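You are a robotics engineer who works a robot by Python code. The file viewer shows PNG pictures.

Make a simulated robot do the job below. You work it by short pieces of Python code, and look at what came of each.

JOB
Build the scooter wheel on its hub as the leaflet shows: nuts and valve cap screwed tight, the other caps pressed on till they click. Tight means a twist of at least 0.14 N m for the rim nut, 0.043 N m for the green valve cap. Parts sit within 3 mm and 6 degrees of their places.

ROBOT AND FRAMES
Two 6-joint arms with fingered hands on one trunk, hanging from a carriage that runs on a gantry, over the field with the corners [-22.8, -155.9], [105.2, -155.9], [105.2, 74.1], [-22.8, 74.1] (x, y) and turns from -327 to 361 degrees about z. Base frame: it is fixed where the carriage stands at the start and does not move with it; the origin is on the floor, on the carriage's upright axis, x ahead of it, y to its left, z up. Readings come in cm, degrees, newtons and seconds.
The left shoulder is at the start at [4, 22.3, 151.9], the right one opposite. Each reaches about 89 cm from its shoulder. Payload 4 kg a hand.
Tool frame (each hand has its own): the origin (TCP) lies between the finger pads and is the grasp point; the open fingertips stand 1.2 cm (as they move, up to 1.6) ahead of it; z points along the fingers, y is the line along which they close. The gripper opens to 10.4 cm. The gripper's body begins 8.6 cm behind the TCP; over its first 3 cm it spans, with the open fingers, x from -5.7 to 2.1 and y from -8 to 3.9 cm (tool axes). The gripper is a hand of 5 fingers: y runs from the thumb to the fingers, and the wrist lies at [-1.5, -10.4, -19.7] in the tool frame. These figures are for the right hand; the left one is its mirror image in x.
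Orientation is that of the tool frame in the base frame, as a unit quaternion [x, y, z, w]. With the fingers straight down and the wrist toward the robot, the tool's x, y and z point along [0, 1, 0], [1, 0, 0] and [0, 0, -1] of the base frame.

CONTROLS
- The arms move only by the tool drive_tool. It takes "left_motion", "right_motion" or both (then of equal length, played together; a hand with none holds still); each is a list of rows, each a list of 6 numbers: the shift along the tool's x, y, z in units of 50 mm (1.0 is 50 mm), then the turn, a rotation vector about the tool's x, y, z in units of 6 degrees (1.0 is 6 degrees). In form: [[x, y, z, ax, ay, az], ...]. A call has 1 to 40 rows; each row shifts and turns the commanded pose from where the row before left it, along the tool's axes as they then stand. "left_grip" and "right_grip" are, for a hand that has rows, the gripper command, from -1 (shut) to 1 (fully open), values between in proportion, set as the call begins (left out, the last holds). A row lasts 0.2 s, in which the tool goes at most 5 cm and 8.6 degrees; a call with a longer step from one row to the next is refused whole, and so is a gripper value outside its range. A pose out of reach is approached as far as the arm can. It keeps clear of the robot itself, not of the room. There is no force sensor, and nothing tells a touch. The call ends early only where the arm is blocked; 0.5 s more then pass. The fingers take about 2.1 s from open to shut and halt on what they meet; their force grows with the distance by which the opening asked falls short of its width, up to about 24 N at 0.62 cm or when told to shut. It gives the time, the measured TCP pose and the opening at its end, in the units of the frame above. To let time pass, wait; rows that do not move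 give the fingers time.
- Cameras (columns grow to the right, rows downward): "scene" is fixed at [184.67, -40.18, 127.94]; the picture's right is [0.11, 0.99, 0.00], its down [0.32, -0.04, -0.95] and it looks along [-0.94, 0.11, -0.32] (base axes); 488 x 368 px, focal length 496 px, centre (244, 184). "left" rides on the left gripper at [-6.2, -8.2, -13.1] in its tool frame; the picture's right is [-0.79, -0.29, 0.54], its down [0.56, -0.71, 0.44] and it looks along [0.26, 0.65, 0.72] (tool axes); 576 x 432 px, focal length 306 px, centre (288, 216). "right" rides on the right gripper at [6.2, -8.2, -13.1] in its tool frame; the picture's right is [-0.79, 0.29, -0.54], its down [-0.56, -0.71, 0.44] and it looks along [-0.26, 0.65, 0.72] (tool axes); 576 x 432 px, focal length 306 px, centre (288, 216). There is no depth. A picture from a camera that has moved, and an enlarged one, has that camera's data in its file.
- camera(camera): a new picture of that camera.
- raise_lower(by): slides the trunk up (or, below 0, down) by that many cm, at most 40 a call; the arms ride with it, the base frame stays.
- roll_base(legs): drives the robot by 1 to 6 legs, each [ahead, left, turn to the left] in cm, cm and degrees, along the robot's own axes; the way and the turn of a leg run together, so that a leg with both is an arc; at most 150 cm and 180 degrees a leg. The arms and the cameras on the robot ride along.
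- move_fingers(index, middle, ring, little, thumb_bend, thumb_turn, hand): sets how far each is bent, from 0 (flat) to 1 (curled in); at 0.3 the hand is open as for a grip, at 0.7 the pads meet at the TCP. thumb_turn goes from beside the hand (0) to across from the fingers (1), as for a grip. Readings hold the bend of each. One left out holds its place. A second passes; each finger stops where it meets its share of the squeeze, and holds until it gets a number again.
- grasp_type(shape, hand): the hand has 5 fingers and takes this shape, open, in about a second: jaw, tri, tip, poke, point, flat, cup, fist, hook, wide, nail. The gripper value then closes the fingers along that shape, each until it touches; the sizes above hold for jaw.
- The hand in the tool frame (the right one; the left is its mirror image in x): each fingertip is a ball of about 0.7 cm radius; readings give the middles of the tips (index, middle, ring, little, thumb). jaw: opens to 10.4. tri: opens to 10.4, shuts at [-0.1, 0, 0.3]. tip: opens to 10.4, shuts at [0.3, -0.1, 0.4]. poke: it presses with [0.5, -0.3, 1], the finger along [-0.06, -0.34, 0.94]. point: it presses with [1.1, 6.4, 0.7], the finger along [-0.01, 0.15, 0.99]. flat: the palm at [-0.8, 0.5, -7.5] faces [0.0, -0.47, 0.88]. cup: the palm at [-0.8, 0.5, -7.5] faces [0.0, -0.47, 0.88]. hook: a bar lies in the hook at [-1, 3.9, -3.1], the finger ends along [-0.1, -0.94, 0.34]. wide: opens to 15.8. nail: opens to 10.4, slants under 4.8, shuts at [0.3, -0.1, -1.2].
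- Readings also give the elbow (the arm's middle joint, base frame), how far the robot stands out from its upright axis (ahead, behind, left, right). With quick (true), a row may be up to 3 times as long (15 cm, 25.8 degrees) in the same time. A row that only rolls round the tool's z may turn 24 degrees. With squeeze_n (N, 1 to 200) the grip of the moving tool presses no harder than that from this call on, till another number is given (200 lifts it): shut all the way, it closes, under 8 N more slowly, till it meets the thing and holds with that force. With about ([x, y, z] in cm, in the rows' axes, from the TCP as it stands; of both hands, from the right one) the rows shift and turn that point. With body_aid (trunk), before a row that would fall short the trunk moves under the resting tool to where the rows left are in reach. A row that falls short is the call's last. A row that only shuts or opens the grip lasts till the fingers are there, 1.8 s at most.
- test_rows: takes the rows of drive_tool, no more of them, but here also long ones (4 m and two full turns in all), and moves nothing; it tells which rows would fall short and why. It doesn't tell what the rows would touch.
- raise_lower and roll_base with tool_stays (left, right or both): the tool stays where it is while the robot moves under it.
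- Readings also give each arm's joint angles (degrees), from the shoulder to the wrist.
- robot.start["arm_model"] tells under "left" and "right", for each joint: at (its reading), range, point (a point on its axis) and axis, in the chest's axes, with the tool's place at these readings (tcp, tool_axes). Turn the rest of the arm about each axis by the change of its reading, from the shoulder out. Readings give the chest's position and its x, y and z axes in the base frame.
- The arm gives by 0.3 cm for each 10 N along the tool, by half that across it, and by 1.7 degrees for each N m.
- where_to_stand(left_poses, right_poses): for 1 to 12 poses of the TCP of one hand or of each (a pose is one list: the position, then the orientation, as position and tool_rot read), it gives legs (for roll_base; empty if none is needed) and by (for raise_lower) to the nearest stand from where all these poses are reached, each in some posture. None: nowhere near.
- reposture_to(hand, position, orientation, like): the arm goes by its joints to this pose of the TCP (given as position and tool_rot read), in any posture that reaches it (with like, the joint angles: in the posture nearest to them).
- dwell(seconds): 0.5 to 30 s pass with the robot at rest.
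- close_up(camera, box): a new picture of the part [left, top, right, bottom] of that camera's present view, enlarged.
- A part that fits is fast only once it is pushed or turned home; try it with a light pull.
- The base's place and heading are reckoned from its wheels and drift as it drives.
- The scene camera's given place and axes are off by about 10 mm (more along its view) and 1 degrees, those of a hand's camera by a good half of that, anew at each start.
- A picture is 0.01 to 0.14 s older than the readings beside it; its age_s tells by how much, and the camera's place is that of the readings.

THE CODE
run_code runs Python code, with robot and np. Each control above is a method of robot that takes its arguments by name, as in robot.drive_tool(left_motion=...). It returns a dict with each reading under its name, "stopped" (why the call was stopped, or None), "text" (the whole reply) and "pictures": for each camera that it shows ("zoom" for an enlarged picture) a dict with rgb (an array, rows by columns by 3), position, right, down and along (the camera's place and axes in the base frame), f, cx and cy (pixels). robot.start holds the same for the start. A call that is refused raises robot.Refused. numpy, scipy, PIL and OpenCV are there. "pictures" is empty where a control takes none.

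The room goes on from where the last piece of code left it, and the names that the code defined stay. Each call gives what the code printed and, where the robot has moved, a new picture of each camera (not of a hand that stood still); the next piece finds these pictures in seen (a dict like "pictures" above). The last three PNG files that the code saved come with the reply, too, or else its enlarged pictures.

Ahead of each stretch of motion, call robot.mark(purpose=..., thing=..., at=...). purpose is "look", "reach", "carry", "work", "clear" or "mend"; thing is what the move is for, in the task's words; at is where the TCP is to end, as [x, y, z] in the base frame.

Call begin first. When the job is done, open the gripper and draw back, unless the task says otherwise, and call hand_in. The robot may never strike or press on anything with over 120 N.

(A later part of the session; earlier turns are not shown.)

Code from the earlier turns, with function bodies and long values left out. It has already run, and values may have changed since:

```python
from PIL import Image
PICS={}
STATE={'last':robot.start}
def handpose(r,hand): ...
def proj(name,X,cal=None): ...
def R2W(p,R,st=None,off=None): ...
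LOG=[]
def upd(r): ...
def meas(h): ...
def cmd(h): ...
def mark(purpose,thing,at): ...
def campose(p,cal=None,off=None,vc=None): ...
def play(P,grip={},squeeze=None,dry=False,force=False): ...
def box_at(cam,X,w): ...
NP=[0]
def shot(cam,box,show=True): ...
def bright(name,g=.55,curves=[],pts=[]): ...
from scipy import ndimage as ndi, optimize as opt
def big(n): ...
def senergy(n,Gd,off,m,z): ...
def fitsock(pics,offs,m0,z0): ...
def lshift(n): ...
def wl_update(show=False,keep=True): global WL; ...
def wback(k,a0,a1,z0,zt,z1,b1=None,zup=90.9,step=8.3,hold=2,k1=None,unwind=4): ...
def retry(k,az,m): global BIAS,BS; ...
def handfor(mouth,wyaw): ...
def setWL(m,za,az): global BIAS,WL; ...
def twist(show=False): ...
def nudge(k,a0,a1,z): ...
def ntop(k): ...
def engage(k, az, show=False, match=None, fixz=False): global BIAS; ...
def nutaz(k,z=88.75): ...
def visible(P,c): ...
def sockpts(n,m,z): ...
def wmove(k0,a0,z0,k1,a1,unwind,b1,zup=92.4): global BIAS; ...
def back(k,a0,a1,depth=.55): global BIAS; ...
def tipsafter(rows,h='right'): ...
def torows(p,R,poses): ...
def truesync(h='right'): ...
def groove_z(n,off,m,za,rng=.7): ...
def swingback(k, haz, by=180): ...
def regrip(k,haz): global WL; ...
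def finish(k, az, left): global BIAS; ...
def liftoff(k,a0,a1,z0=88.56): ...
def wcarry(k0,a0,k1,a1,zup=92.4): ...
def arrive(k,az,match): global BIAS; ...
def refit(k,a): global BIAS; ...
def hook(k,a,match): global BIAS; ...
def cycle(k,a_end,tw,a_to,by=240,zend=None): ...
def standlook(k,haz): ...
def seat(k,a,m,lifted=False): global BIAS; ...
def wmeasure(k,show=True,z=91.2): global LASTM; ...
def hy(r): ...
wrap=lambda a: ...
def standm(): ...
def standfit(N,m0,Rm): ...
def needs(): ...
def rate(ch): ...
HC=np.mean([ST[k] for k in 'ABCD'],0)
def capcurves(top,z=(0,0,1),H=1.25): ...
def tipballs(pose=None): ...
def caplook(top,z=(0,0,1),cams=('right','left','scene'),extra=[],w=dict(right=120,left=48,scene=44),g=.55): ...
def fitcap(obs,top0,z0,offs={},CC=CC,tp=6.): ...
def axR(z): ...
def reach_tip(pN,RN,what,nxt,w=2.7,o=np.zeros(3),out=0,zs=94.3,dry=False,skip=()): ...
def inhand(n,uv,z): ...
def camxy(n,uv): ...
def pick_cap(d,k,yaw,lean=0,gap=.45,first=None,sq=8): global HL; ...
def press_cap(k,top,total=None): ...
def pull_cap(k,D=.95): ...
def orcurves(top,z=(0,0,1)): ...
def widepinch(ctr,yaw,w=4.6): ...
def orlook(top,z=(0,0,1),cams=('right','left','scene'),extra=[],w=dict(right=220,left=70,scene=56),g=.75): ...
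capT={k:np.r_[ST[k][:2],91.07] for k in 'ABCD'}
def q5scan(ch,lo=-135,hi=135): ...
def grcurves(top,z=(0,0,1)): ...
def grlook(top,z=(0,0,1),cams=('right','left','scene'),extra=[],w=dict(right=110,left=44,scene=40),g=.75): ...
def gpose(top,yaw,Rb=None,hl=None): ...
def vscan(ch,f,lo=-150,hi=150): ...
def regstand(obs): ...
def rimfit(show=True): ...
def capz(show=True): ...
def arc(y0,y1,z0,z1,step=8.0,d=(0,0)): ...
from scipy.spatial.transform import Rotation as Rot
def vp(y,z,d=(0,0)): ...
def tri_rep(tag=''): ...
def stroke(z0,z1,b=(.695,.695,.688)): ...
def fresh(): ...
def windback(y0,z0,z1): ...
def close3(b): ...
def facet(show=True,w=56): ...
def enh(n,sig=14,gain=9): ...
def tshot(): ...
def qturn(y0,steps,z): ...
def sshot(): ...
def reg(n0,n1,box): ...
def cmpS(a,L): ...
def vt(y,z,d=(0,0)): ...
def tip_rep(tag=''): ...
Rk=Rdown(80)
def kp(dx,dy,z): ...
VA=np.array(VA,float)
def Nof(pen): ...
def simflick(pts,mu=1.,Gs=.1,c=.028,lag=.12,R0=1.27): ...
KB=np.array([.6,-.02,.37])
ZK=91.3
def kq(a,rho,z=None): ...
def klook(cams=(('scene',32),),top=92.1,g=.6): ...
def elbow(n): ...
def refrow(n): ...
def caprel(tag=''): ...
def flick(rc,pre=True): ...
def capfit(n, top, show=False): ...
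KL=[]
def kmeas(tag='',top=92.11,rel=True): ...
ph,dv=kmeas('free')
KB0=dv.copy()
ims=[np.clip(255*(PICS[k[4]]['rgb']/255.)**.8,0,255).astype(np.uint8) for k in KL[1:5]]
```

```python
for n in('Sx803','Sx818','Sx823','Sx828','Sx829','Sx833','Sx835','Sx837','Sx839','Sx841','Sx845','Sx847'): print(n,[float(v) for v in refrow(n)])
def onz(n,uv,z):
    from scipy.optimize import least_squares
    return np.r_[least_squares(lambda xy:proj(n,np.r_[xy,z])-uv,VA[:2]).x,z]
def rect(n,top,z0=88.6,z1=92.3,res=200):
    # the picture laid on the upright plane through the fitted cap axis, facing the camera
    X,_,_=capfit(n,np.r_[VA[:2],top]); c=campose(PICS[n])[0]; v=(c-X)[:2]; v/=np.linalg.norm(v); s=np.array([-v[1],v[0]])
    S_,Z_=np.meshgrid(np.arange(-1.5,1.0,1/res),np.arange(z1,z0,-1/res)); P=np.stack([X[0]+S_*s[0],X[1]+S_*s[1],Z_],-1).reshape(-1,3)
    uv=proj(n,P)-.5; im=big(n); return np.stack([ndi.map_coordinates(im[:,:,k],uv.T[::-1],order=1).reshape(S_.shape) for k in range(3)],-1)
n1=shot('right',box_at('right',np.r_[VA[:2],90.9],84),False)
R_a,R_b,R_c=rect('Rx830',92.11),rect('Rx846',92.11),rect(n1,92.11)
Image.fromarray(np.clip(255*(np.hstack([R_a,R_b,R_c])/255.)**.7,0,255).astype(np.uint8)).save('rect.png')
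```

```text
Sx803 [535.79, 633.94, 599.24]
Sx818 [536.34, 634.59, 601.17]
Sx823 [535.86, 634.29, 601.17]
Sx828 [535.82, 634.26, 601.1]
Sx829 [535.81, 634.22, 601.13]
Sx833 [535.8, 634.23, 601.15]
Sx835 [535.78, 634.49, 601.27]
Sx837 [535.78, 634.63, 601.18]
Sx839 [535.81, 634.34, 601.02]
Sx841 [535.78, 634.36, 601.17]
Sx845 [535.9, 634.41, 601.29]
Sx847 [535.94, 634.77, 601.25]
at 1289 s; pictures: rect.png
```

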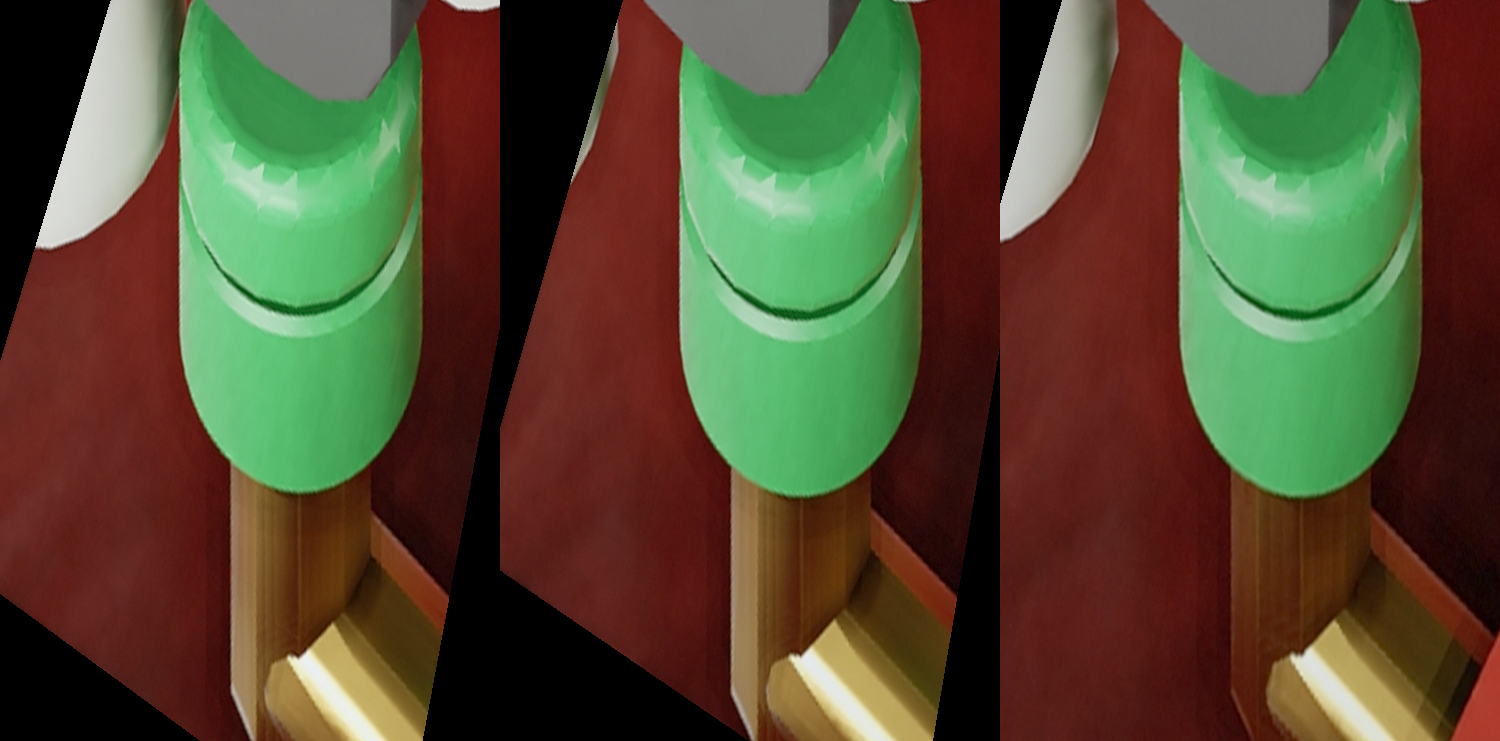

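```python
def km(tag=''):
    n=shot('right',box_at('right',np.r_[VA[:2],91.6],64),False); X,A,U=capfit(n,np.r_[VA[:2],92.11])
    prof=U[9:20].mean(0); g=np.clip(-np.gradient(ndi.gaussian_filter1d(prof,1.5)),0,None)**2; g=g/(ndi.gaussian_filter1d(g,40)+1e-5); w=(abs(A-A.mean())<55)
    z=(g*w*np.exp(1j*20*np.radians(A))).sum()/(g*w).sum(); ph=np.degrees(np.angle(z))/20%18
    pm,Rm=meas('right'); pc,Rc=cmd('right'); hb=(pm+Rm@KB)[:2]-X[:2]; cb=(pc+Rc@KB)[:2]-VA[:2]
    r=STATE['last']; KL.append((tag,ph,hb,cb,n))
    print(tag,r['clock'],n,'phase %.1f (q %.2f)'%(ph,abs(z)),'hand-ball from cap',hb.round(3),'cmd',cb.round(2),'lag',(hb-cb).round(3),'index y',r['right_fingertips'][0][1])
    return ph,hb
km('free')
mark('work','green valve cap',kp(.6,.88,ZK)[0])
play({'right':[kp(-.1,1.5,ZK),kp(-.05,1.2,ZK),kp(-.05,.95,ZK),kp(-.05,.88,ZK)]}); km('on')
for x in(.05,.15,.25):
    play({'right':[kp(x,.88,ZK)]}); km('x %.2f'%x)
```

```text
free 1288.8 Rx850 phase 4.0 (q 0.91) hand-ball from cap [-0.45  1.74] cmd [-0.31  1.75] lag [-0.14 -0.01] index y 0.0
on 1290.1 Rx851 phase 2.5 (q 0.86) hand-ball from cap [-0.16  0.99] cmd [-0.05  0.88] lag [-0.11  0.11] index y 0.15
x 0.05 1290.8 Rx852 phase 17.1 (q 0.66) hand-ball from cap [-0.27  1.12] cmd [0.05 0.88] lag [-0.32  0.24] index y -0.02
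x 0.15 1291.5 Rx853 phase 5.0 (q 0.92) hand-ball from cap [0.09 0.85] cmd [0.15 0.88] lag [-0.06 -0.03] index y 0.06
x 0.25 1293.2 Rx854 phase 5.5 (q 0.93) hand-ball from cap [0.31 0.92] cmd [0.25 0.88] lag [0.06 0.04] index y 0.16
at 1293 s; pictures: scene, right, 2436_zoom.png, 2439_zoom.png, 2442_zoom.png
```

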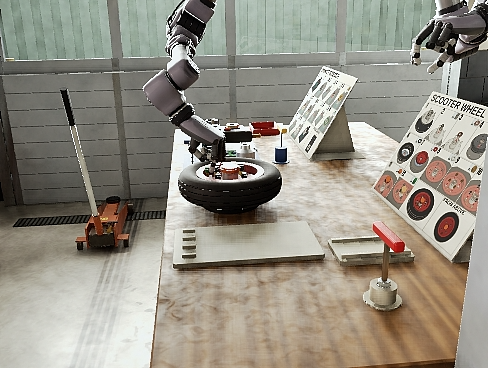

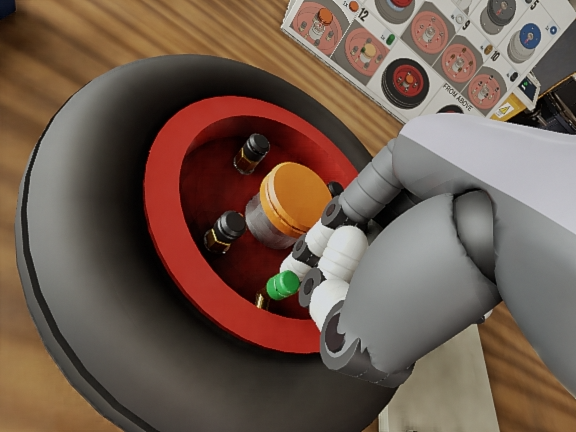

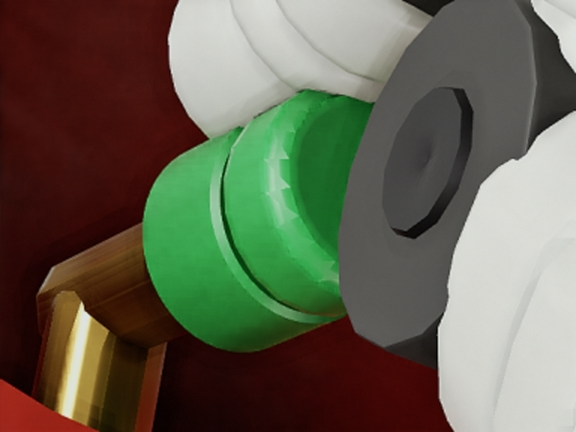

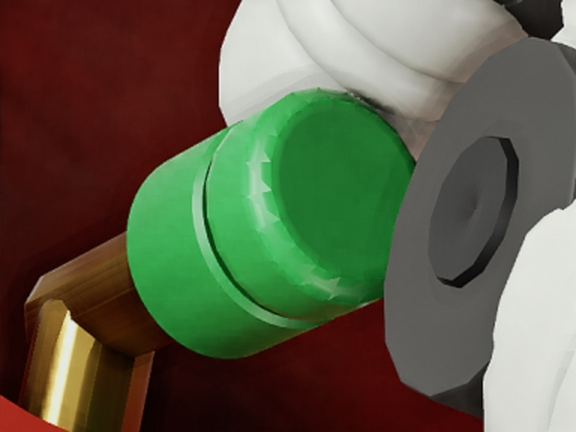

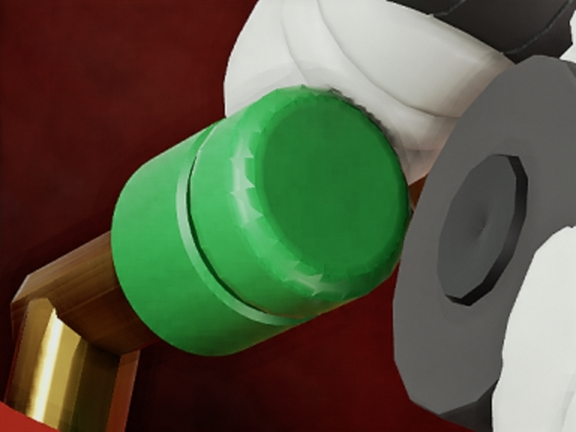

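```python
def kcalc(n,pm,Rm,pc,Rc):
    X,A,U=capfit(n,np.r_[VA[:2],92.11])
    prof=U[9:20].mean(0); g=np.clip(-np.gradient(ndi.gaussian_filter1d(prof,1.5)),0,None)**2; g=g/(ndi.gaussian_filter1d(g,40)+1e-5); w=(abs(A-A.mean())<55)
    z=(g*w*np.exp(1j*20*np.radians(A))).sum()/(g*w).sum(); ph=np.degrees(np.angle(z))/20%18
    c=campose(PICS[n])[0]; Xm=X-[0,0,1.1]; ct,Xt=Rm.T@(c-pm),Rm.T@(Xm-pm)          # in the tool frame
    cw,Xw=pc+Rc@ct,pc+Rc@Xt; Xw=cw+(Xw-cw)*(91.01-cw[2])/(Xw[2]-cw[2])
    return ph,abs(z),(pc+Rc@KB)[:2]-Xw[:2]
def km(tag=''):
    n=shot('right',box_at('right',np.r_[VA[:2],91.6],64),False); pm,Rm=meas('right'); pc,Rc=cmd('right')
    ph,q,hb=kcalc(n,pm,Rm,pc,Rc); cb=(pc+Rc@KB)[:2]-VA[:2]; r=STATE['last']; KL.append((tag,ph,hb,cb,n))
    print(tag,r['clock'],n,'phase %.1f (q %.2f)'%(ph,q),'hand-ball from cap',hb.round(3),'cmd',cb.round(2),'lag',(hb-cb).round(3),'index y',r['right_fingertips'][0][1])
for k,L in zip(KL[-5:],LOG[-5:]):
    pm,Rm=R2W(*handpose(L,'right')); pc,Rc=kp(*k[3],ZK); ph,q,hb=kcalc(k[4],pm,Rm,pc,Rc); print(k[0],L['clock'],round(ph,1),hb.round(3),'lag',(hb-k[3]).round(3))
km('again')
for x in(.31,.37):
    play({'right':[kp(x,.88,ZK)]}); km('x %.2f'%x)
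```

```text
free 1288.8 4.0 [-0.49  1.71] lag [-0.18 -0.04]
on 1290.1 2.5 [-0.18  0.96] lag [-0.13  0.08]
x 0.05 1290.8 17.1 [-0.17  1.2 ] lag [-0.23  0.32]
x 0.15 1291.5 5.0 [0.14 0.89] lag [-0.01  0.01]
x 0.25 1293.2 5.5 [0.28 0.88] lag [ 0.03 -0.  ]
again 1293.2 Rx855 phase 5.3 (q 0.89) hand-ball from cap [0.21 0.91] cmd [0.25 0.88] lag [-0.04  0.03] index y 0.16
x 0.31 1294.3 Rx856 phase 4.8 (q 0.89) hand-ball from cap [0.48 1.02] cmd [0.31 0.88] lag [0.17 0.14] index y 0.08
x 0.37 1295.2 Rx857 phase 4.8 (q 0.86) hand-ball from cap [0.47 1.03] cmd [0.37 0.88] lag [0.1  0.15] index y 0.08
at 1295 s; pictures: scene, 2444_zoom.png, 2447_zoom.png, 2450_zoom.png
```

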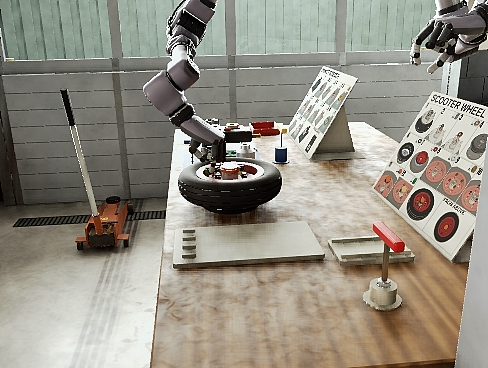

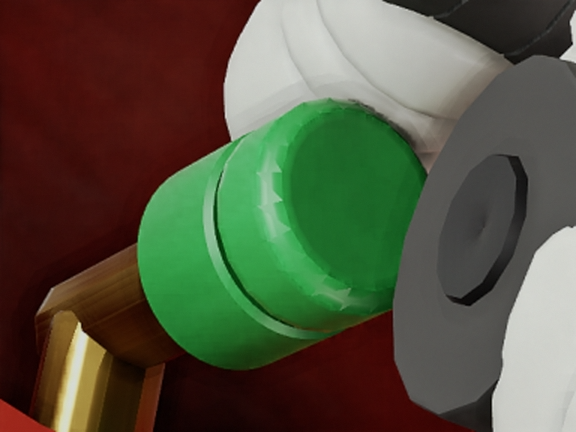

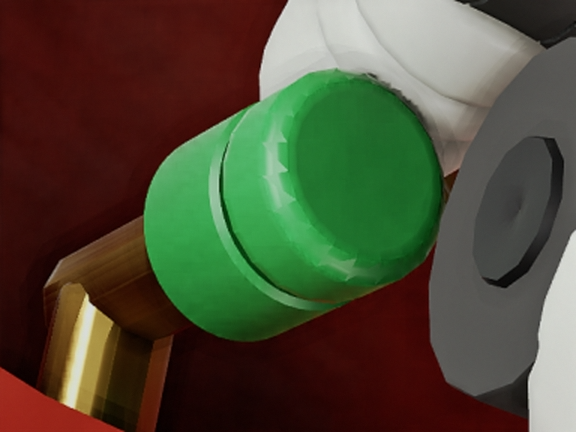

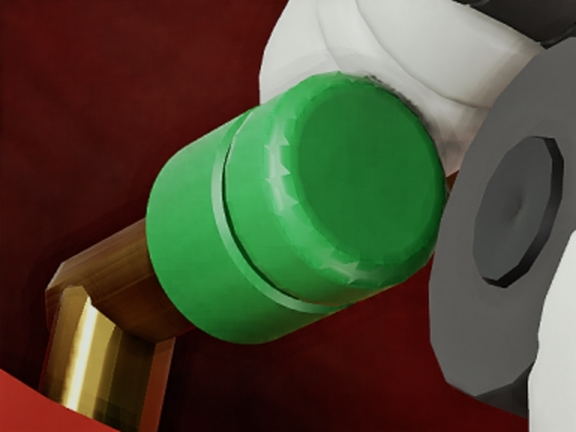

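```python
def Nof(pen): return np.interp(pen,[0,.08,.14,.21,.3,.45],[0,3,8,17,35,100])
def sim2(pts,mu=1.,Gs=.04,kx=16.,ky=36.,m=3.,lag=.12,R0=1.27,hold=.8,tr=False):
    dt=.0005; P=np.array([pts[0]]*int(hold/.2)+list(pts)+[pts[-1]]*2,float); t=np.arange(0,.2*(len(P)-1),dt)
    C=np.c_[[np.interp(t,.2*np.arange(len(P)),P[:,i]) for i in(0,1)]].T; K=np.array([kx,ky]); M=m/100; B=1.4*np.sqrt(K*M)
    x1=C[0].copy(); x2=C[0].copy(); x=C[0]/np.linalg.norm(C[0])*max(R0,np.linalg.norm(C[0])); v=np.zeros(2); out=[]
    for k in range(len(t)):
        x1+=(C[k]-x1)*dt/(lag/2); vc=(x1-x2)/(lag/2); x2+=vc*dt; r=np.hypot(*x); n=x/r; tt=np.array([n[1],-n[0]]); pen=max(0,R0-r); Nn=Nof(pen)
        f=np.clip(Gs*Nn/max(pen,1e-3)*(v@tt),-mu*Nn,mu*Nn); F=K*(x2-x)+B*(vc-v)+n*(Nn-(.5*(v@n) if pen>0 else 0))-tt*f; v+=F/M*dt; x=x+v*dt
        out.append((f*(.6-pen/2)/100,Nn,np.hypot(*(x2-x)),*x))
    o=np.array(out)[int(hold/dt*.9):]; return o
def score(pts):
    return [(mu,Gs,'T %.3f N %d lag %.1f t %.2f'%(o[:,0].max(),o[:,1].max(),o[:,2].max(),(o[:,0]>.05).sum()*.0005)) for mu,Gs in((.7,.04),(1,.02),(1,.04),(1,.15)) for o in[sim2(pts,mu,Gs)]]
for nm,pts in dict(north105=[(-.14,.55),(2.3,.55)],north120=[(-.27,.48),(2.3,.45)],north120deep=[(-.25,.45),(2.4,.3)],
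    west=[(-.2,-.2),(-.2,1.75)],west2=[(-.2,-.35),(-.05,1.75)],west3=[(-.2,-.35),(.3,1.75)],west4=[(-.3,-.45),(.6,1.75)]).items():
    print(nm,score(pts))
```

```text
north105 [(0.7, 0.04, 'T 0.078 N 23 lag 1.4 t 0.11'), (1, 0.02, 'T 0.081 N 22 lag 1.2 t 0.08'), (1, 0.04, 'T 0.105 N 23 lag 1.5 t 0.13'), (1, 0.15, 'T 0.113 N 23 lag 1.7 t 0.18')]
north120 [(0.7, 0.04, 'T 0.100 N 31 lag 1.9 t 0.15'), (1, 0.02, 'T 0.094 N 28 lag 1.6 t 0.11'), (1, 0.04, 'T 0.123 N 31 lag 2.0 t 0.19'), (1, 0.15, 'T 0.143 N 33 lag 2.5 t 0.36')]
north120deep [(0.7, 0.04, 'T 0.109 N 36 lag 2.2 t 0.17'), (1, 0.02, 'T 0.103 N 33 lag 1.8 t 0.12'), (1, 0.04, 'T 0.132 N 36 lag 2.2 t 0.20'), (1, 0.15, 'T 0.151 N 38 lag 2.7 t 0.44')]
west [(0.7, 0.04, 'T 0.057 N 16 lag 1.0 t 0.05'), (1, 0.02, 'T 0.054 N 15 lag 0.9 t 0.03'), (1, 0.04, 'T 0.076 N 16 lag 1.0 t 0.08'), (1, 0.15, 'T 0.108 N 22 lag 1.1 t 0.14')]
west2 [(0.7, 0.04, 'T 0.072 N 21 lag 1.1 t 0.09'), (1, 0.02, 'T 0.069 N 18 lag 1.0 t 0.07'), (1, 0.04, 'T 0.098 N 21 lag 1.1 t 0.11'), (1, 0.15, 'T 0.176 N 39 lag 1.7 t 0.21')]
west3 [(0.7, 0.04, 'T 0.080 N 23 lag 1.3 t 0.10'), (1, 0.02, 'T 0.076 N 20 lag 1.2 t 0.08'), (1, 0.04, 'T 0.110 N 23 lag 1.3 t 0.13'), (1, 0.15, 'T 0.197 N 45 lag 1.9 t 0.25')]
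west4 [(0.7, 0.04, 'T 0.094 N 28 lag 1.4 t 0.12'), (1, 0.02, 'T 0.087 N 24 lag 1.3 t 0.10'), (1, 0.04, 'T 0.128 N 28 lag 1.5 t 0.14'), (1, 0.15, 'T 0.211 N 49 lag 2.2 t 0.27')]
at 1295 s; pictures: none, as the robot has not moved
```

```python
PT1=[(-.55,1.45),(-.35,1.0),(-.12,.52),(2.35,.42)]
print(score(PT1))
km('before')
mark('work','green valve cap',kp(2.35,.42,ZK)[0])
BACK=[(2.3,.6),(1.85,1.05),(1.15,1.5),(.4,1.8),(-.25,1.8),(-.4,1.75)]
P=[kp(.5,1.3,ZK),kp(.45,1.7,ZK),kp(0,1.85,ZK),kp(-.45,1.75,ZK)]+[kp(x,y,ZK) for x,y in PT1+BACK]
play({'right':P}); km('flick 2')
klook((('scene',32),),92.1); capz(False)
```

```text
[(0.7, 0.04, 'T 0.076 N 22 lag 1.2 t 0.09'), (1, 0.02, 'T 0.076 N 21 lag 1.0 t 0.07'), (1, 0.04, 'T 0.100 N 22 lag 1.3 t 0.12'), (1, 0.15, 'T 0.123 N 26 lag 1.8 t 0.20')]
before 1295.2 Rx858 phase 4.8 (q 0.86) hand-ball from cap [0.47 1.03] cmd [0.37 0.88] lag [0.1  0.15] index y 0.08
flick 2 1298.3 Rx859 phase 3.0 (q 0.91) hand-ball from cap [-0.55  1.74] cmd [-0.4   1.75] lag [-0.15 -0.01] index y -0.05
['Sx860'] 1298.3 index [0.53, -0.05, 0.34] 0.71 meas-cmd [-0.03  0.03  0.04]
Sx861 edge row 463.6 cap bottom 90.719 top 92.099
at 1298 s; pictures: scene, right, Sx860.png
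```

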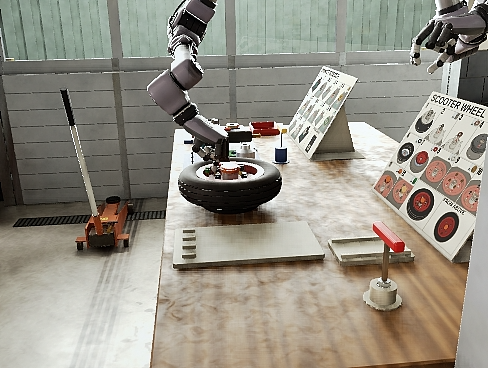

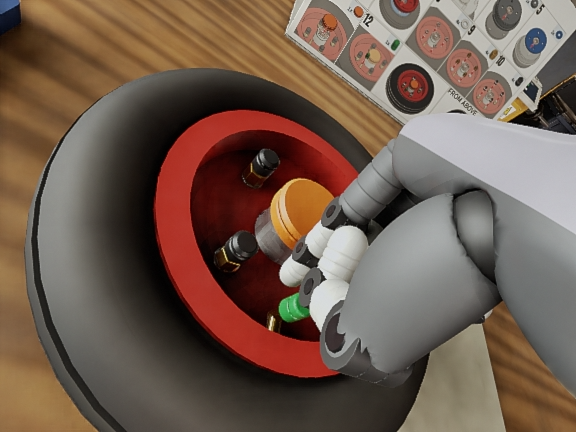

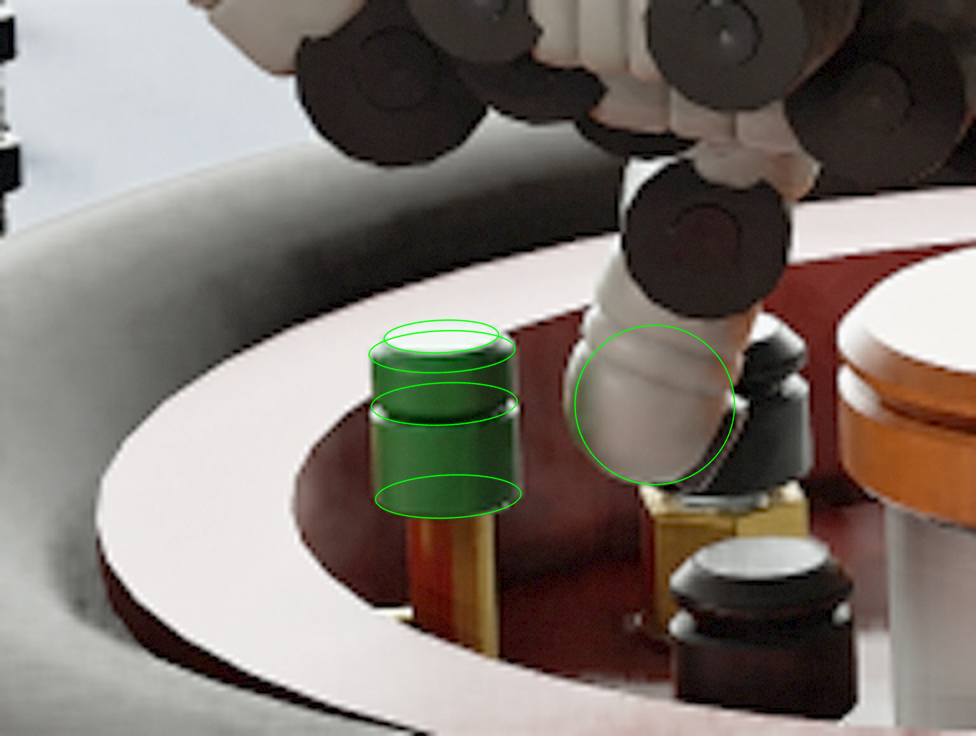

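```python
def ecc(n0,n1,box,init):
    a=np.sqrt(PICS[n0]['rgb'].astype(np.float32)); b=np.sqrt(PICS[n1]['rgb'].astype(np.float32)); x0,y0,x1,y1=box
    G_=lambda im:ndi.gaussian_filter(im,(1.2,1.2,0))-ndi.gaussian_filter(im,(6,6,0)); a,b=G_(a),G_(b); Y_,X_=np.mgrid[y0:y1,x0:x1]; A_=a[y0:y1,x0:x1]; A_=A_-A_.mean((0,1))
    def E(d):
        B_=np.stack([ndi.map_coordinates(b[:,:,k],[Y_+d[1],X_+d[0]],order=3,mode='nearest') for k in range(3)],-1); B_=B_-B_.mean((0,1)); return -(A_*B_).sum()/np.sqrt((A_**2).sum()*(B_**2).sum())
    r=opt.minimize(E,init,method='Nelder-Mead',options=dict(xatol=.01,initial_simplex=np.array(init)+[[0,0],[1.5,0],[0,1.5]])); return r.x,-r.fun
def relh(n0,n1):
    X0,_,_=capfit(n0,np.r_[VA[:2],92.11]); X1,_,_=capfit(n1,np.r_[VA[:2],92.11]); out=[]
    c=campose(PICS[n0])[0]; v=(c-X0)[:2]; v/=np.linalg.norm(v)
    for nm,off,hw in(('skirt',np.r_[.6*v,-1.38],55),('groove',np.r_[.6*v,-.58],45),('elbow',np.r_[.3*v+[0,-.25],-2.75],42)):
        u0=proj(n0,X0+off)/2; u1=proj(n1,X1+off)/2; bx=[int(max(4,u0[0]-hw)),int(u0[1]-hw),int(u0[0]+hw),int(min(425,u0[1]+hw))]
        d,q=ecc(n0,n1,bx,u1-u0); ax=(proj(n1,X1+off-[0,0,1])/2-u1); res=d-(u1-u0); out.append((nm,float(res@ax/(ax@ax)),float(np.cross(ax,res)/(ax@ax)),round(q,2)))
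    print(n0,n1,[(a,round(b,4),round(c_,4),d) for a,b,c_,d in out],'cap sank by %.4f cm = %.0f deg'%((s:=(out[0][1]+out[1][1])/2-out[2][1]),s/.0794*360))
relh('Rx850','Rx859'); relh('Rx846','Rx850'); relh('Rx832','Rx850'); relh('Rx855','Rx856')
ims=[np.clip(255*(PICS[n]['rgb']/255.)**.8,0,255).astype(np.uint8) for n in('Rx850','Rx859')]
Image.fromarray(np.hstack(ims)).save('th.png')
```

```text
Rx850 Rx859 [('skirt', 0.0074, 0.016, np.float64(0.99)), ('groove', 0.0033, 0.0151, np.float64(0.99)), ('elbow', 0.0115, 0.0092, np.float64(0.99))] cap sank by -0.0062 cm = -28 deg
Rx846 Rx850 [('skirt', -0.0077, -0.0314, np.float64(0.77)), ('groove', 0.0, -0.0011, np.float64(0.99)), ('elbow', 0.0244, -0.0286, np.float64(0.94))] cap sank by -0.0283 cm = -128 deg
Rx832 Rx850 [('skirt', 0.0134, 0.0088, np.float64(0.8)), ('groove', 0.0212, -0.0014, np.float64(0.98)), ('elbow', 0.0043, -0.0229, np.float64(0.94))] cap sank by 0.0130 cm = 59 deg
Rx855 Rx856 [('skirt', 0.074, 0.0059, np.float64(0.98)), ('groove', 0.072, 0.0126, np.float64(0.99)), ('elbow', 0.0893, 0.0185, np.float64(0.98))] cap sank by -0.0163 cm = -74 deg
at 1298 s; pictures: th.png
```

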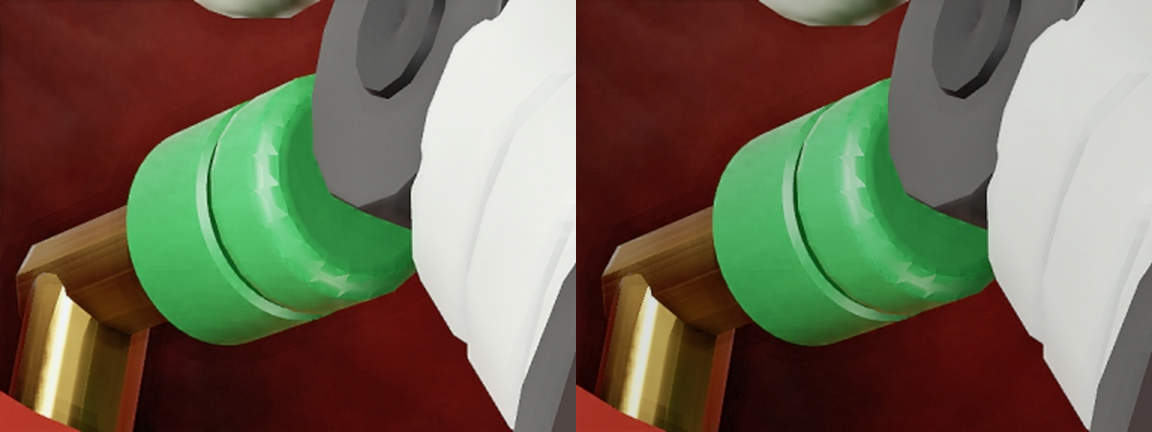

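```python
PT2=[(-.75,1.35),(-.52,.92),(-.3,.45),(2.35,.33)]
print(score(PT2))
mark('work','green valve cap',kp(2.35,.33,ZK)[0])
play({'right':[kp(x,y,ZK) for x,y in PT2+BACK]}); km('flick 3'); relh('Rx859',KL[-1][4])
klook((('scene',32),),92.1); capz(False)
```

```text
[(0.7, 0.04, 'T 0.096 N 29 lag 1.7 t 0.13'), (1, 0.02, 'T 0.093 N 28 lag 1.4 t 0.10'), (1, 0.04, 'T 0.122 N 29 lag 1.7 t 0.16'), (1, 0.15, 'T 0.145 N 33 lag 2.4 t 0.31')]
flick 3 1300.6 Rx862 phase 4.1 (q 0.92) hand-ball from cap [-0.48  1.75] cmd [-0.4   1.75] lag [-0.08 -0.  ] index y -0.05
Rx859 Rx862 [('skirt', 0.0255, -0.0236, np.float64(0.99)), ('groove', 0.0235, -0.0202, np.float64(0.99)), ('elbow', 0.0295, -0.0239, np.float64(0.99))] cap sank by -0.0051 cm = -23 deg
['Sx863'] 1300.6 index [0.53, -0.05, 0.34] 0.71 meas-cmd [0.04 0.01 0.04]
Sx864 edge row 463.7 cap bottom 90.719 top 92.099
at 1301 s; pictures: scene, Sx863.png
```

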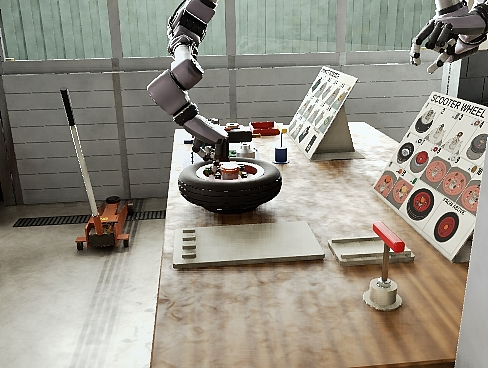

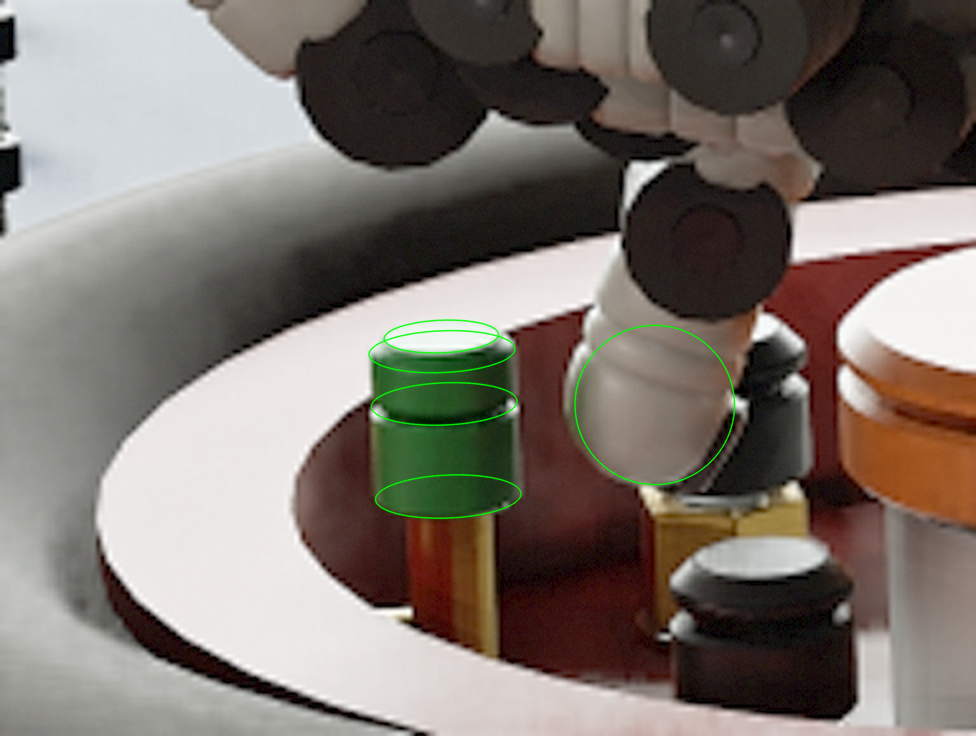

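```python
mark('work','green valve cap',kp(.1,.92,ZK)[0])
play({'right':[kp(0,1.8,ZK),kp(.4,1.6,ZK),kp(.42,1.2,ZK),kp(.42,.92,ZK),kp(.42,.92,ZK)]}); km('on')
for x in(.32,.22,.12):
    play({'right':[kp(x,.92,ZK)]}); km('x %.2f'%x)
ims=[np.clip(255*(PICS[k[4]]['rgb']/255.)**.8,0,255).astype(np.uint8) for k in KL[-4:]]
Image.fromarray(np.vstack([np.hstack(ims[:2]),np.hstack(ims[2:])])).save('th.png')
Us=[capfit(n,np.r_[VA[:2],92.11]) for n in ['Rx850','Rx851','Rx852','Rx853','Rx859','Rx862']+[k[4] for k in KL[-4:]]]
rows=[]
for X,A,U in Us:
    Ag=np.arange(-225,-75,.125); Aw=(A+360)%360-360; rows.append(np.array([np.interp(Ag,Aw,u,0,0) for u in U[5:25]]).repeat(3,0)); print(X.round(2),A.mean().round(1))
Image.fromarray(np.clip(128+np.vstack(rows)*1200,0,255).astype(np.uint8)).save('U.png')
```

```text
on 1301.6 Rx865 phase 3.3 (q 0.92) hand-ball from cap [0.43 1.02] cmd [0.42 0.92] lag [0.01 0.1 ] index y 0.15
x 0.32 1302.3 Rx866 phase 3.3 (q 0.91) hand-ball from cap [0.38 1.  ] cmd [0.32 0.92] lag [0.06 0.08] index y 0.05
x 0.22 1303.0 Rx867 phase 2.8 (q 0.87) hand-ball from cap [0.24 1.03] cmd [0.22 0.92] lag [0.02 0.11] index y 0.15
x 0.12 1303.5 Rx868 phase 3.1 (q 0.67) hand-ball from cap [0.14 1.15] cmd [0.12 0.92] lag [0.02 0.23] index y 0.12
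[ 65.85 -36.92  92.11] -144.8
[ 65.85 -36.99  92.11] -139.3
[ 65.82 -37.07  92.11] -140.3
[ 65.85 -36.92  92.11] -138.7
[ 65.91 -36.92  92.11] -144.9
[ 65.91 -36.96  92.11] -144.6
[ 65.79 -36.96  92.11] -138.5
[ 65.79 -36.96  92.11] -138.6
[ 65.88 -36.96  92.11] -138.6
[ 65.76 -37.04  92.11] -139.4
at 1304 s; pictures: scene, right, th.png, U.png
```

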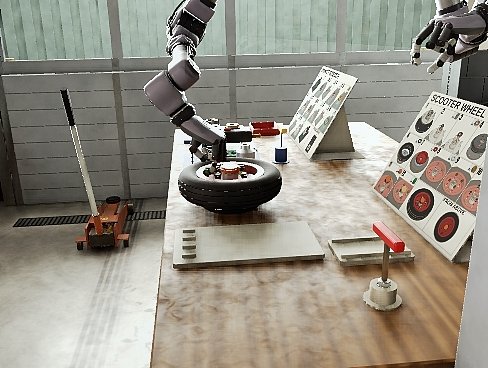

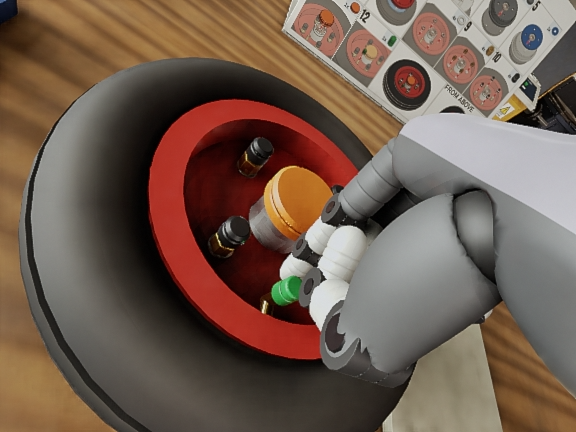

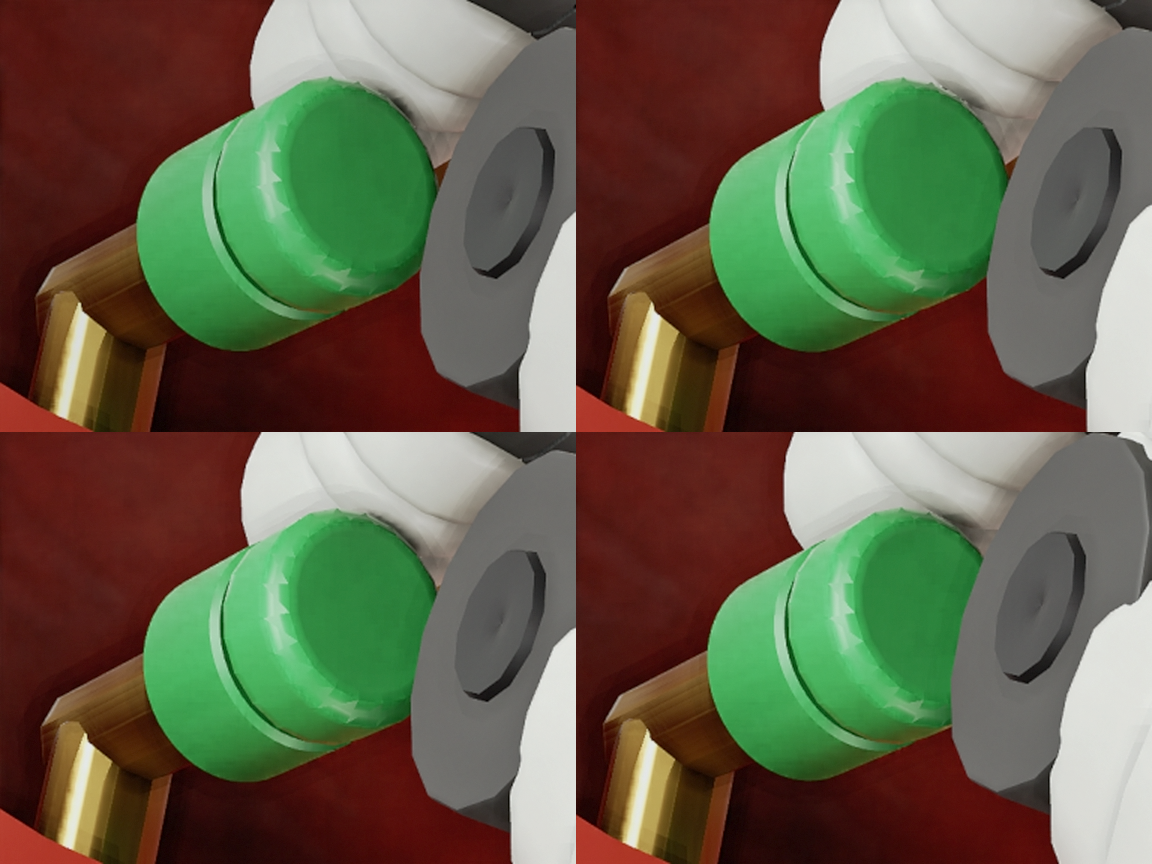

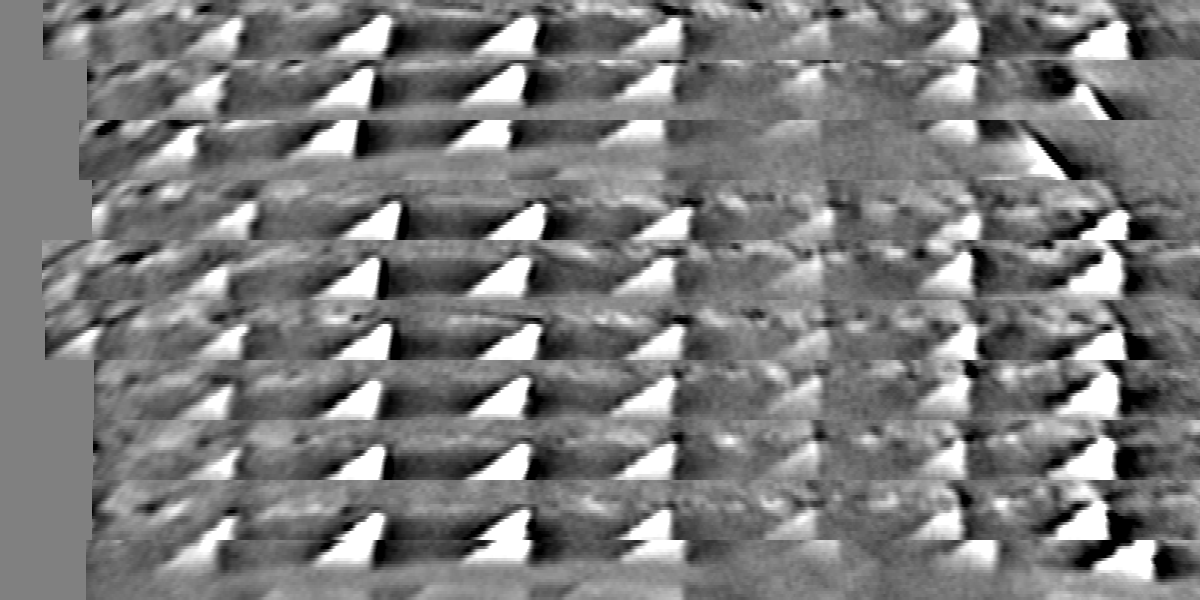

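```python
mark('clear','green valve cap',kp(-1.5,1.2,95.2)[0])
play({'right':[kp(.12,1.25,ZK),kp(.1,1.6,91.5),kp(0,1.7,92.4),kp(-.5,1.55,93.7),kp(-1.2,1.3,94.8),kp(-1.5,1.2,95.2)]})
nl=shot('left',box_at('left',np.r_[VA[:2],91.4],44),False); t=capz(False); ns='Sx%d'%NP[0]; print(refrow(ns))
def lrel(n0,n1,top0,top1):
    out={}
    for nm,Xp,hw in(('cap',None,None),('orange',np.r_[HC[0]-1.0,HC[1]-2.0,92.05],60),('orange2',np.r_[HC[0]+.6,HC[1]-2.15,92.05],45),('blackC',capT['C']+[.3,0,-.2],55)):
        if nm=='cap': P0=np.r_[VA[:2],top0-.55]; P1=np.r_[VA[:2],top0-.55]; hw=42
        else: P0=P1=Xp
        u0=proj(n0,P0)/2; u1=proj(n1,P1)/2; H_,W_=PICS[n0]['rgb'].shape[:2]
        bx=[int(max(20,u0[0]-hw)),int(max(20,u0[1]-hw)),int(min(W_-25,u0[0]+hw)),int(min(H_-25,u0[1]+hw))]
        best=max((ecc(n0,n1,bx,u1-u0+d) for d in([0,0],[0,6],[0,-6],[6,0],[-6,0])),key=lambda r:r[1]); out[nm]=(best[0]-(u1-u0),best[1])
    P=np.r_[VA[:2],91.55]; J=np.array([(proj(n1,P+e)-proj(n1,P))/2 for e in np.eye(3)*.1]).T*10
    print(n0,n1,{k:(v[0].round(2).tolist(),round(v[1],2)) for k,v in out.items()})
    ref=np.mean([out[k][0] for k in('orange','orange2')],0); return out['cap'][0]-ref,J
def stemu(n):
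    im=big(n).astype(float); s=im[475:500,455:570,0].mean(0)-im[475:500,455:570,2].mean(0); w=np.clip(s-np.percentile(s,15),0,None); w=np.minimum(w,np.percentile(w,60)); return 455+(w*np.arange(len(w))).sum()/w.sum()
for n0,s0,tp in(('Lx806','Sx803',92.104),('Lx809','Sx803',92.104),('Lx725','Sx723',92.276),('Lx732','Sx731',92.294)):
    d,J=lrel(n0,nl,tp,tp); dy=(stemu(ns)-stemu(s0))/97; xz=np.linalg.solve(J[:,[0,2]],d-J[:,1]*dy)
    print('   dy %.3f dx %.3f dz %.3f -> top %.3f ; the scene would read %.3f'%(dy,xz[0],xz[1],tp+xz[1],tp+xz[1]-.31*xz[0]))
bright(nl,.75,grcurves(np.r_[VA[:2],92.1]))
```

```text
Sx870 edge row 463.5 cap bottom 90.72 top 92.1
(np.float64(535.84), np.float64(634.13), np.float64(600.99))
Lx806 Lx869 {'cap': ([-8.84, -6.44], np.float64(0.85)), 'orange': ([-8.44, -5.71], np.float64(0.76)), 'orange2': ([-8.21, -5.56], np.float64(0.96)), 'blackC': ([-7.39, -5.95], np.float64(0.94))}
   dy -0.043 dx -0.003 dz -0.005 -> top 92.099 ; the scene would read 92.100
Lx809 Lx869 {'cap': ([-9.22, -5.98], np.float64(0.84)), 'orange': ([-8.85, -5.21], np.float64(0.74)), 'orange2': ([-8.53, -5.13], np.float64(0.95)), 'blackC': ([-7.73, -5.45], np.float64(0.94))}
   dy -0.043 dx -0.003 dz -0.005 -> top 92.099 ; the scene would read 92.100
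Lx725 Lx869 {'cap': ([-1.68, 7.08], np.float64(0.88)), 'orange': ([-7.12, 0.46], np.float64(0.97)), 'orange2': ([-6.53, 0.42], np.float64(0.83)), 'blackC': ([-6.85, 0.42], np.float64(0.97))}
   dy -0.044 dx -0.013 dz -0.177 -> top 92.099 ; the scene would read 92.103
Lx732 Lx869 {'cap': ([-0.73, 9.91], np.float64(0.67)), 'orange': ([-6.38, 2.19], np.float64(0.97)), 'orange2': ([-6.16, 2.27], np.float64(0.84)), 'blackC': ([-6.0, 2.32], np.float64(0.98))}
   dy -0.044 dx -0.009 dz -0.197 -> top 92.097 ; the scene would read 92.100
at 1305 s; pictures: scene, right, Lx869.png
```

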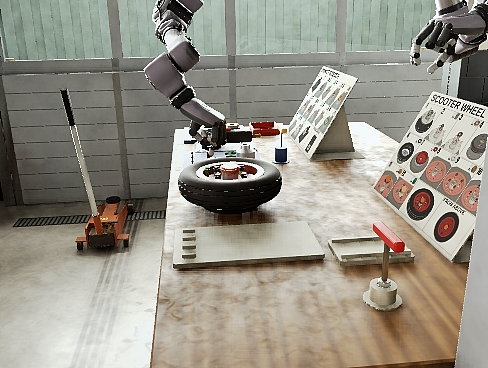

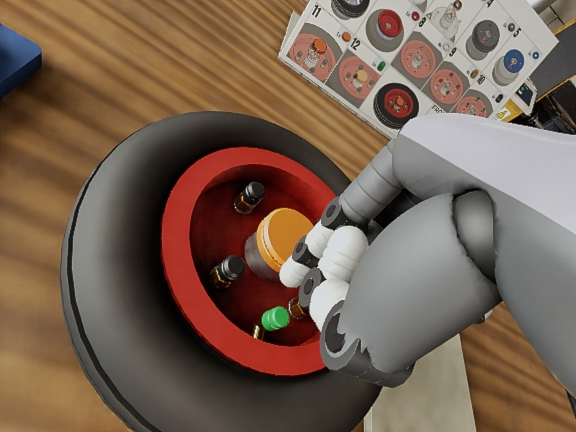

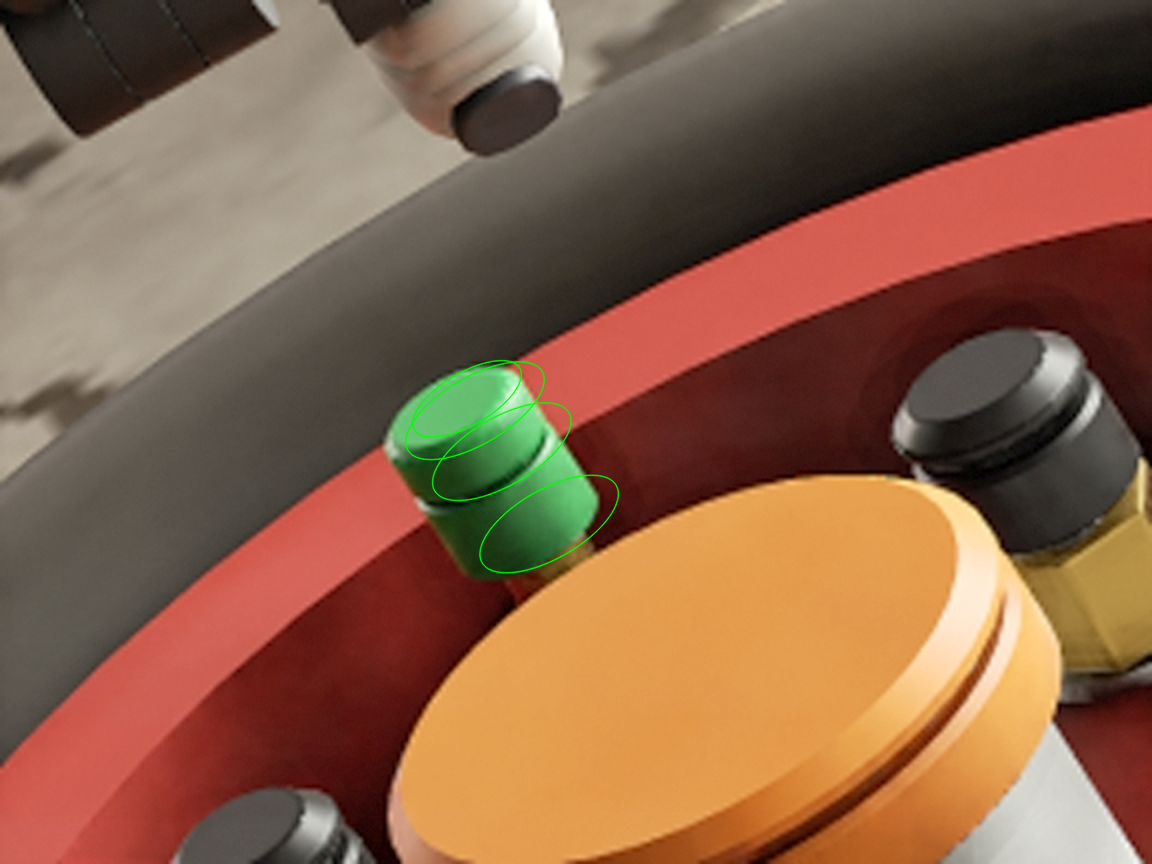

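```python
def rescale(n,ref):
    p=dict(PICS[n]); k=PICS[ref]['f']/p['f']; im=Image.fromarray(p['rgb']); W_,H_=im.size
    p['rgb']=np.array(im.resize((int(round(W_*k)),int(round(H_*k))),Image.LANCZOS)); p['f']*=k; p['cx']*=k; p['cy']*=k; PICS[n+'r']=p; return n+'r'
for n0,s0,tp in(('Lx822','Sx818',92.162),('Lx819','Sx818',92.162),('Lx843','Sx841',92.1),('Lx825','Sx823',92.13)):
    try:
        d,J=lrel(rescale(n0,nl),nl,tp,tp); dy=(stemu(ns)-stemu(s0))/97; xz=np.linalg.solve(J[:,[0,2]],d-J[:,1]*dy)
        print('   since then: dy %.3f dx %.3f dz %.3f -> its top was %.3f'%(dy,xz[0],xz[1],92.099-xz[1]))
    except Exception as e: print(n0,e)
for n in('Rx804','Rx807','Rx810','Rx827','Rx830','Rx832','Rx846','Rx850','Rx859','Rx862','Rx865'):
    X,A,U=capfit(n,np.r_[VA[:2],92.11]); prof=U[9:20].mean(0); g=np.clip(-np.gradient(ndi.gaussian_filter1d(prof,1.5)),0,None)**2; g=g/(ndi.gaussian_filter1d(g,40)+1e-5); w=(abs(A-A.mean())<55)
    z=(g*w*np.exp(1j*20*np.radians(A))).sum()/(g*w).sum(); print(n,'phase %.1f q %.2f'%(np.degrees(np.angle(z))/20%18,abs(z)),X.round(2))
```

```text
Lx822r Lx869 {'cap': ([-3.38, 5.61], np.float64(0.92)), 'orange': ([-6.78, 3.76], np.float64(0.98)), 'orange2': ([-5.61, 2.9], np.float64(0.9)), 'blackC': ([-6.73, 3.83], np.float64(0.97))}
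   since then: dy 0.003 dx -0.017 dz -0.062 -> its top was 92.161
Lx819r Lx869 {'cap': ([-3.6, 5.53], np.float64(0.85)), 'orange': ([-6.6, 3.81], np.float64(0.96)), 'orange2': ([-6.16, 3.41], np.float64(0.9)), 'blackC': ([-7.07, 4.02], np.float64(0.95))}
   since then: dy 0.003 dx -0.020 dz -0.056 -> its top was 92.155
Lx843r Lx869 {'cap': ([-15.17, -11.22], np.float64(0.22)), 'orange': ([4.47, 13.38], np.float64(0.03)), 'orange2': ([0.4, 11.56], np.float64(0.05)), 'blackC': ([-14.81, -11.46], np.float64(0.97))}
   since then: dy -0.004 dx 0.027 dz 0.540 -> its top was 91.559
Lx825r Lx869 {'cap': ([-8.17, 4.12], np.float64(0.29)), 'orange': ([-6.65, 3.36], np.float64(0.42)), 'orange2': ([-7.46, 3.98], np.float64(0.66)), 'blackC': ([-6.44, 3.52], np.float64(0.98))}
   since then: dy 0.012 dx 0.019 dz 0.010 -> its top was 92.089
Rx804 phase 7.6 q 0.79 [ 65.88 -36.99  92.11]
Rx807 phase 5.5 q 0.36 [ 65.83 -36.9   92.11]
Rx810 phase 6.9 q 0.05 [ 65.8  -36.87  92.11]
Rx827 phase 2.0 q 0.81 [ 65.8  -37.04  92.11]
Rx830 phase 17.3 q 0.82 [ 65.88 -37.02  92.11]
Rx832 phase 17.3 q 0.82 [ 65.88 -37.02  92.11]
Rx846 phase 3.9 q 0.92 [ 65.85 -36.92  92.11]
Rx850 phase 4.0 q 0.91 [ 65.85 -36.92  92.11]
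Rx859 phase 3.0 q 0.91 [ 65.91 -36.92  92.11]
Rx862 phase 4.1 q 0.92 [ 65.91 -36.96  92.11]
Rx865 phase 3.3 q 0.92 [ 65.79 -36.96  92.11]
at 1305 s; pictures: none, as the robot has not moved
```

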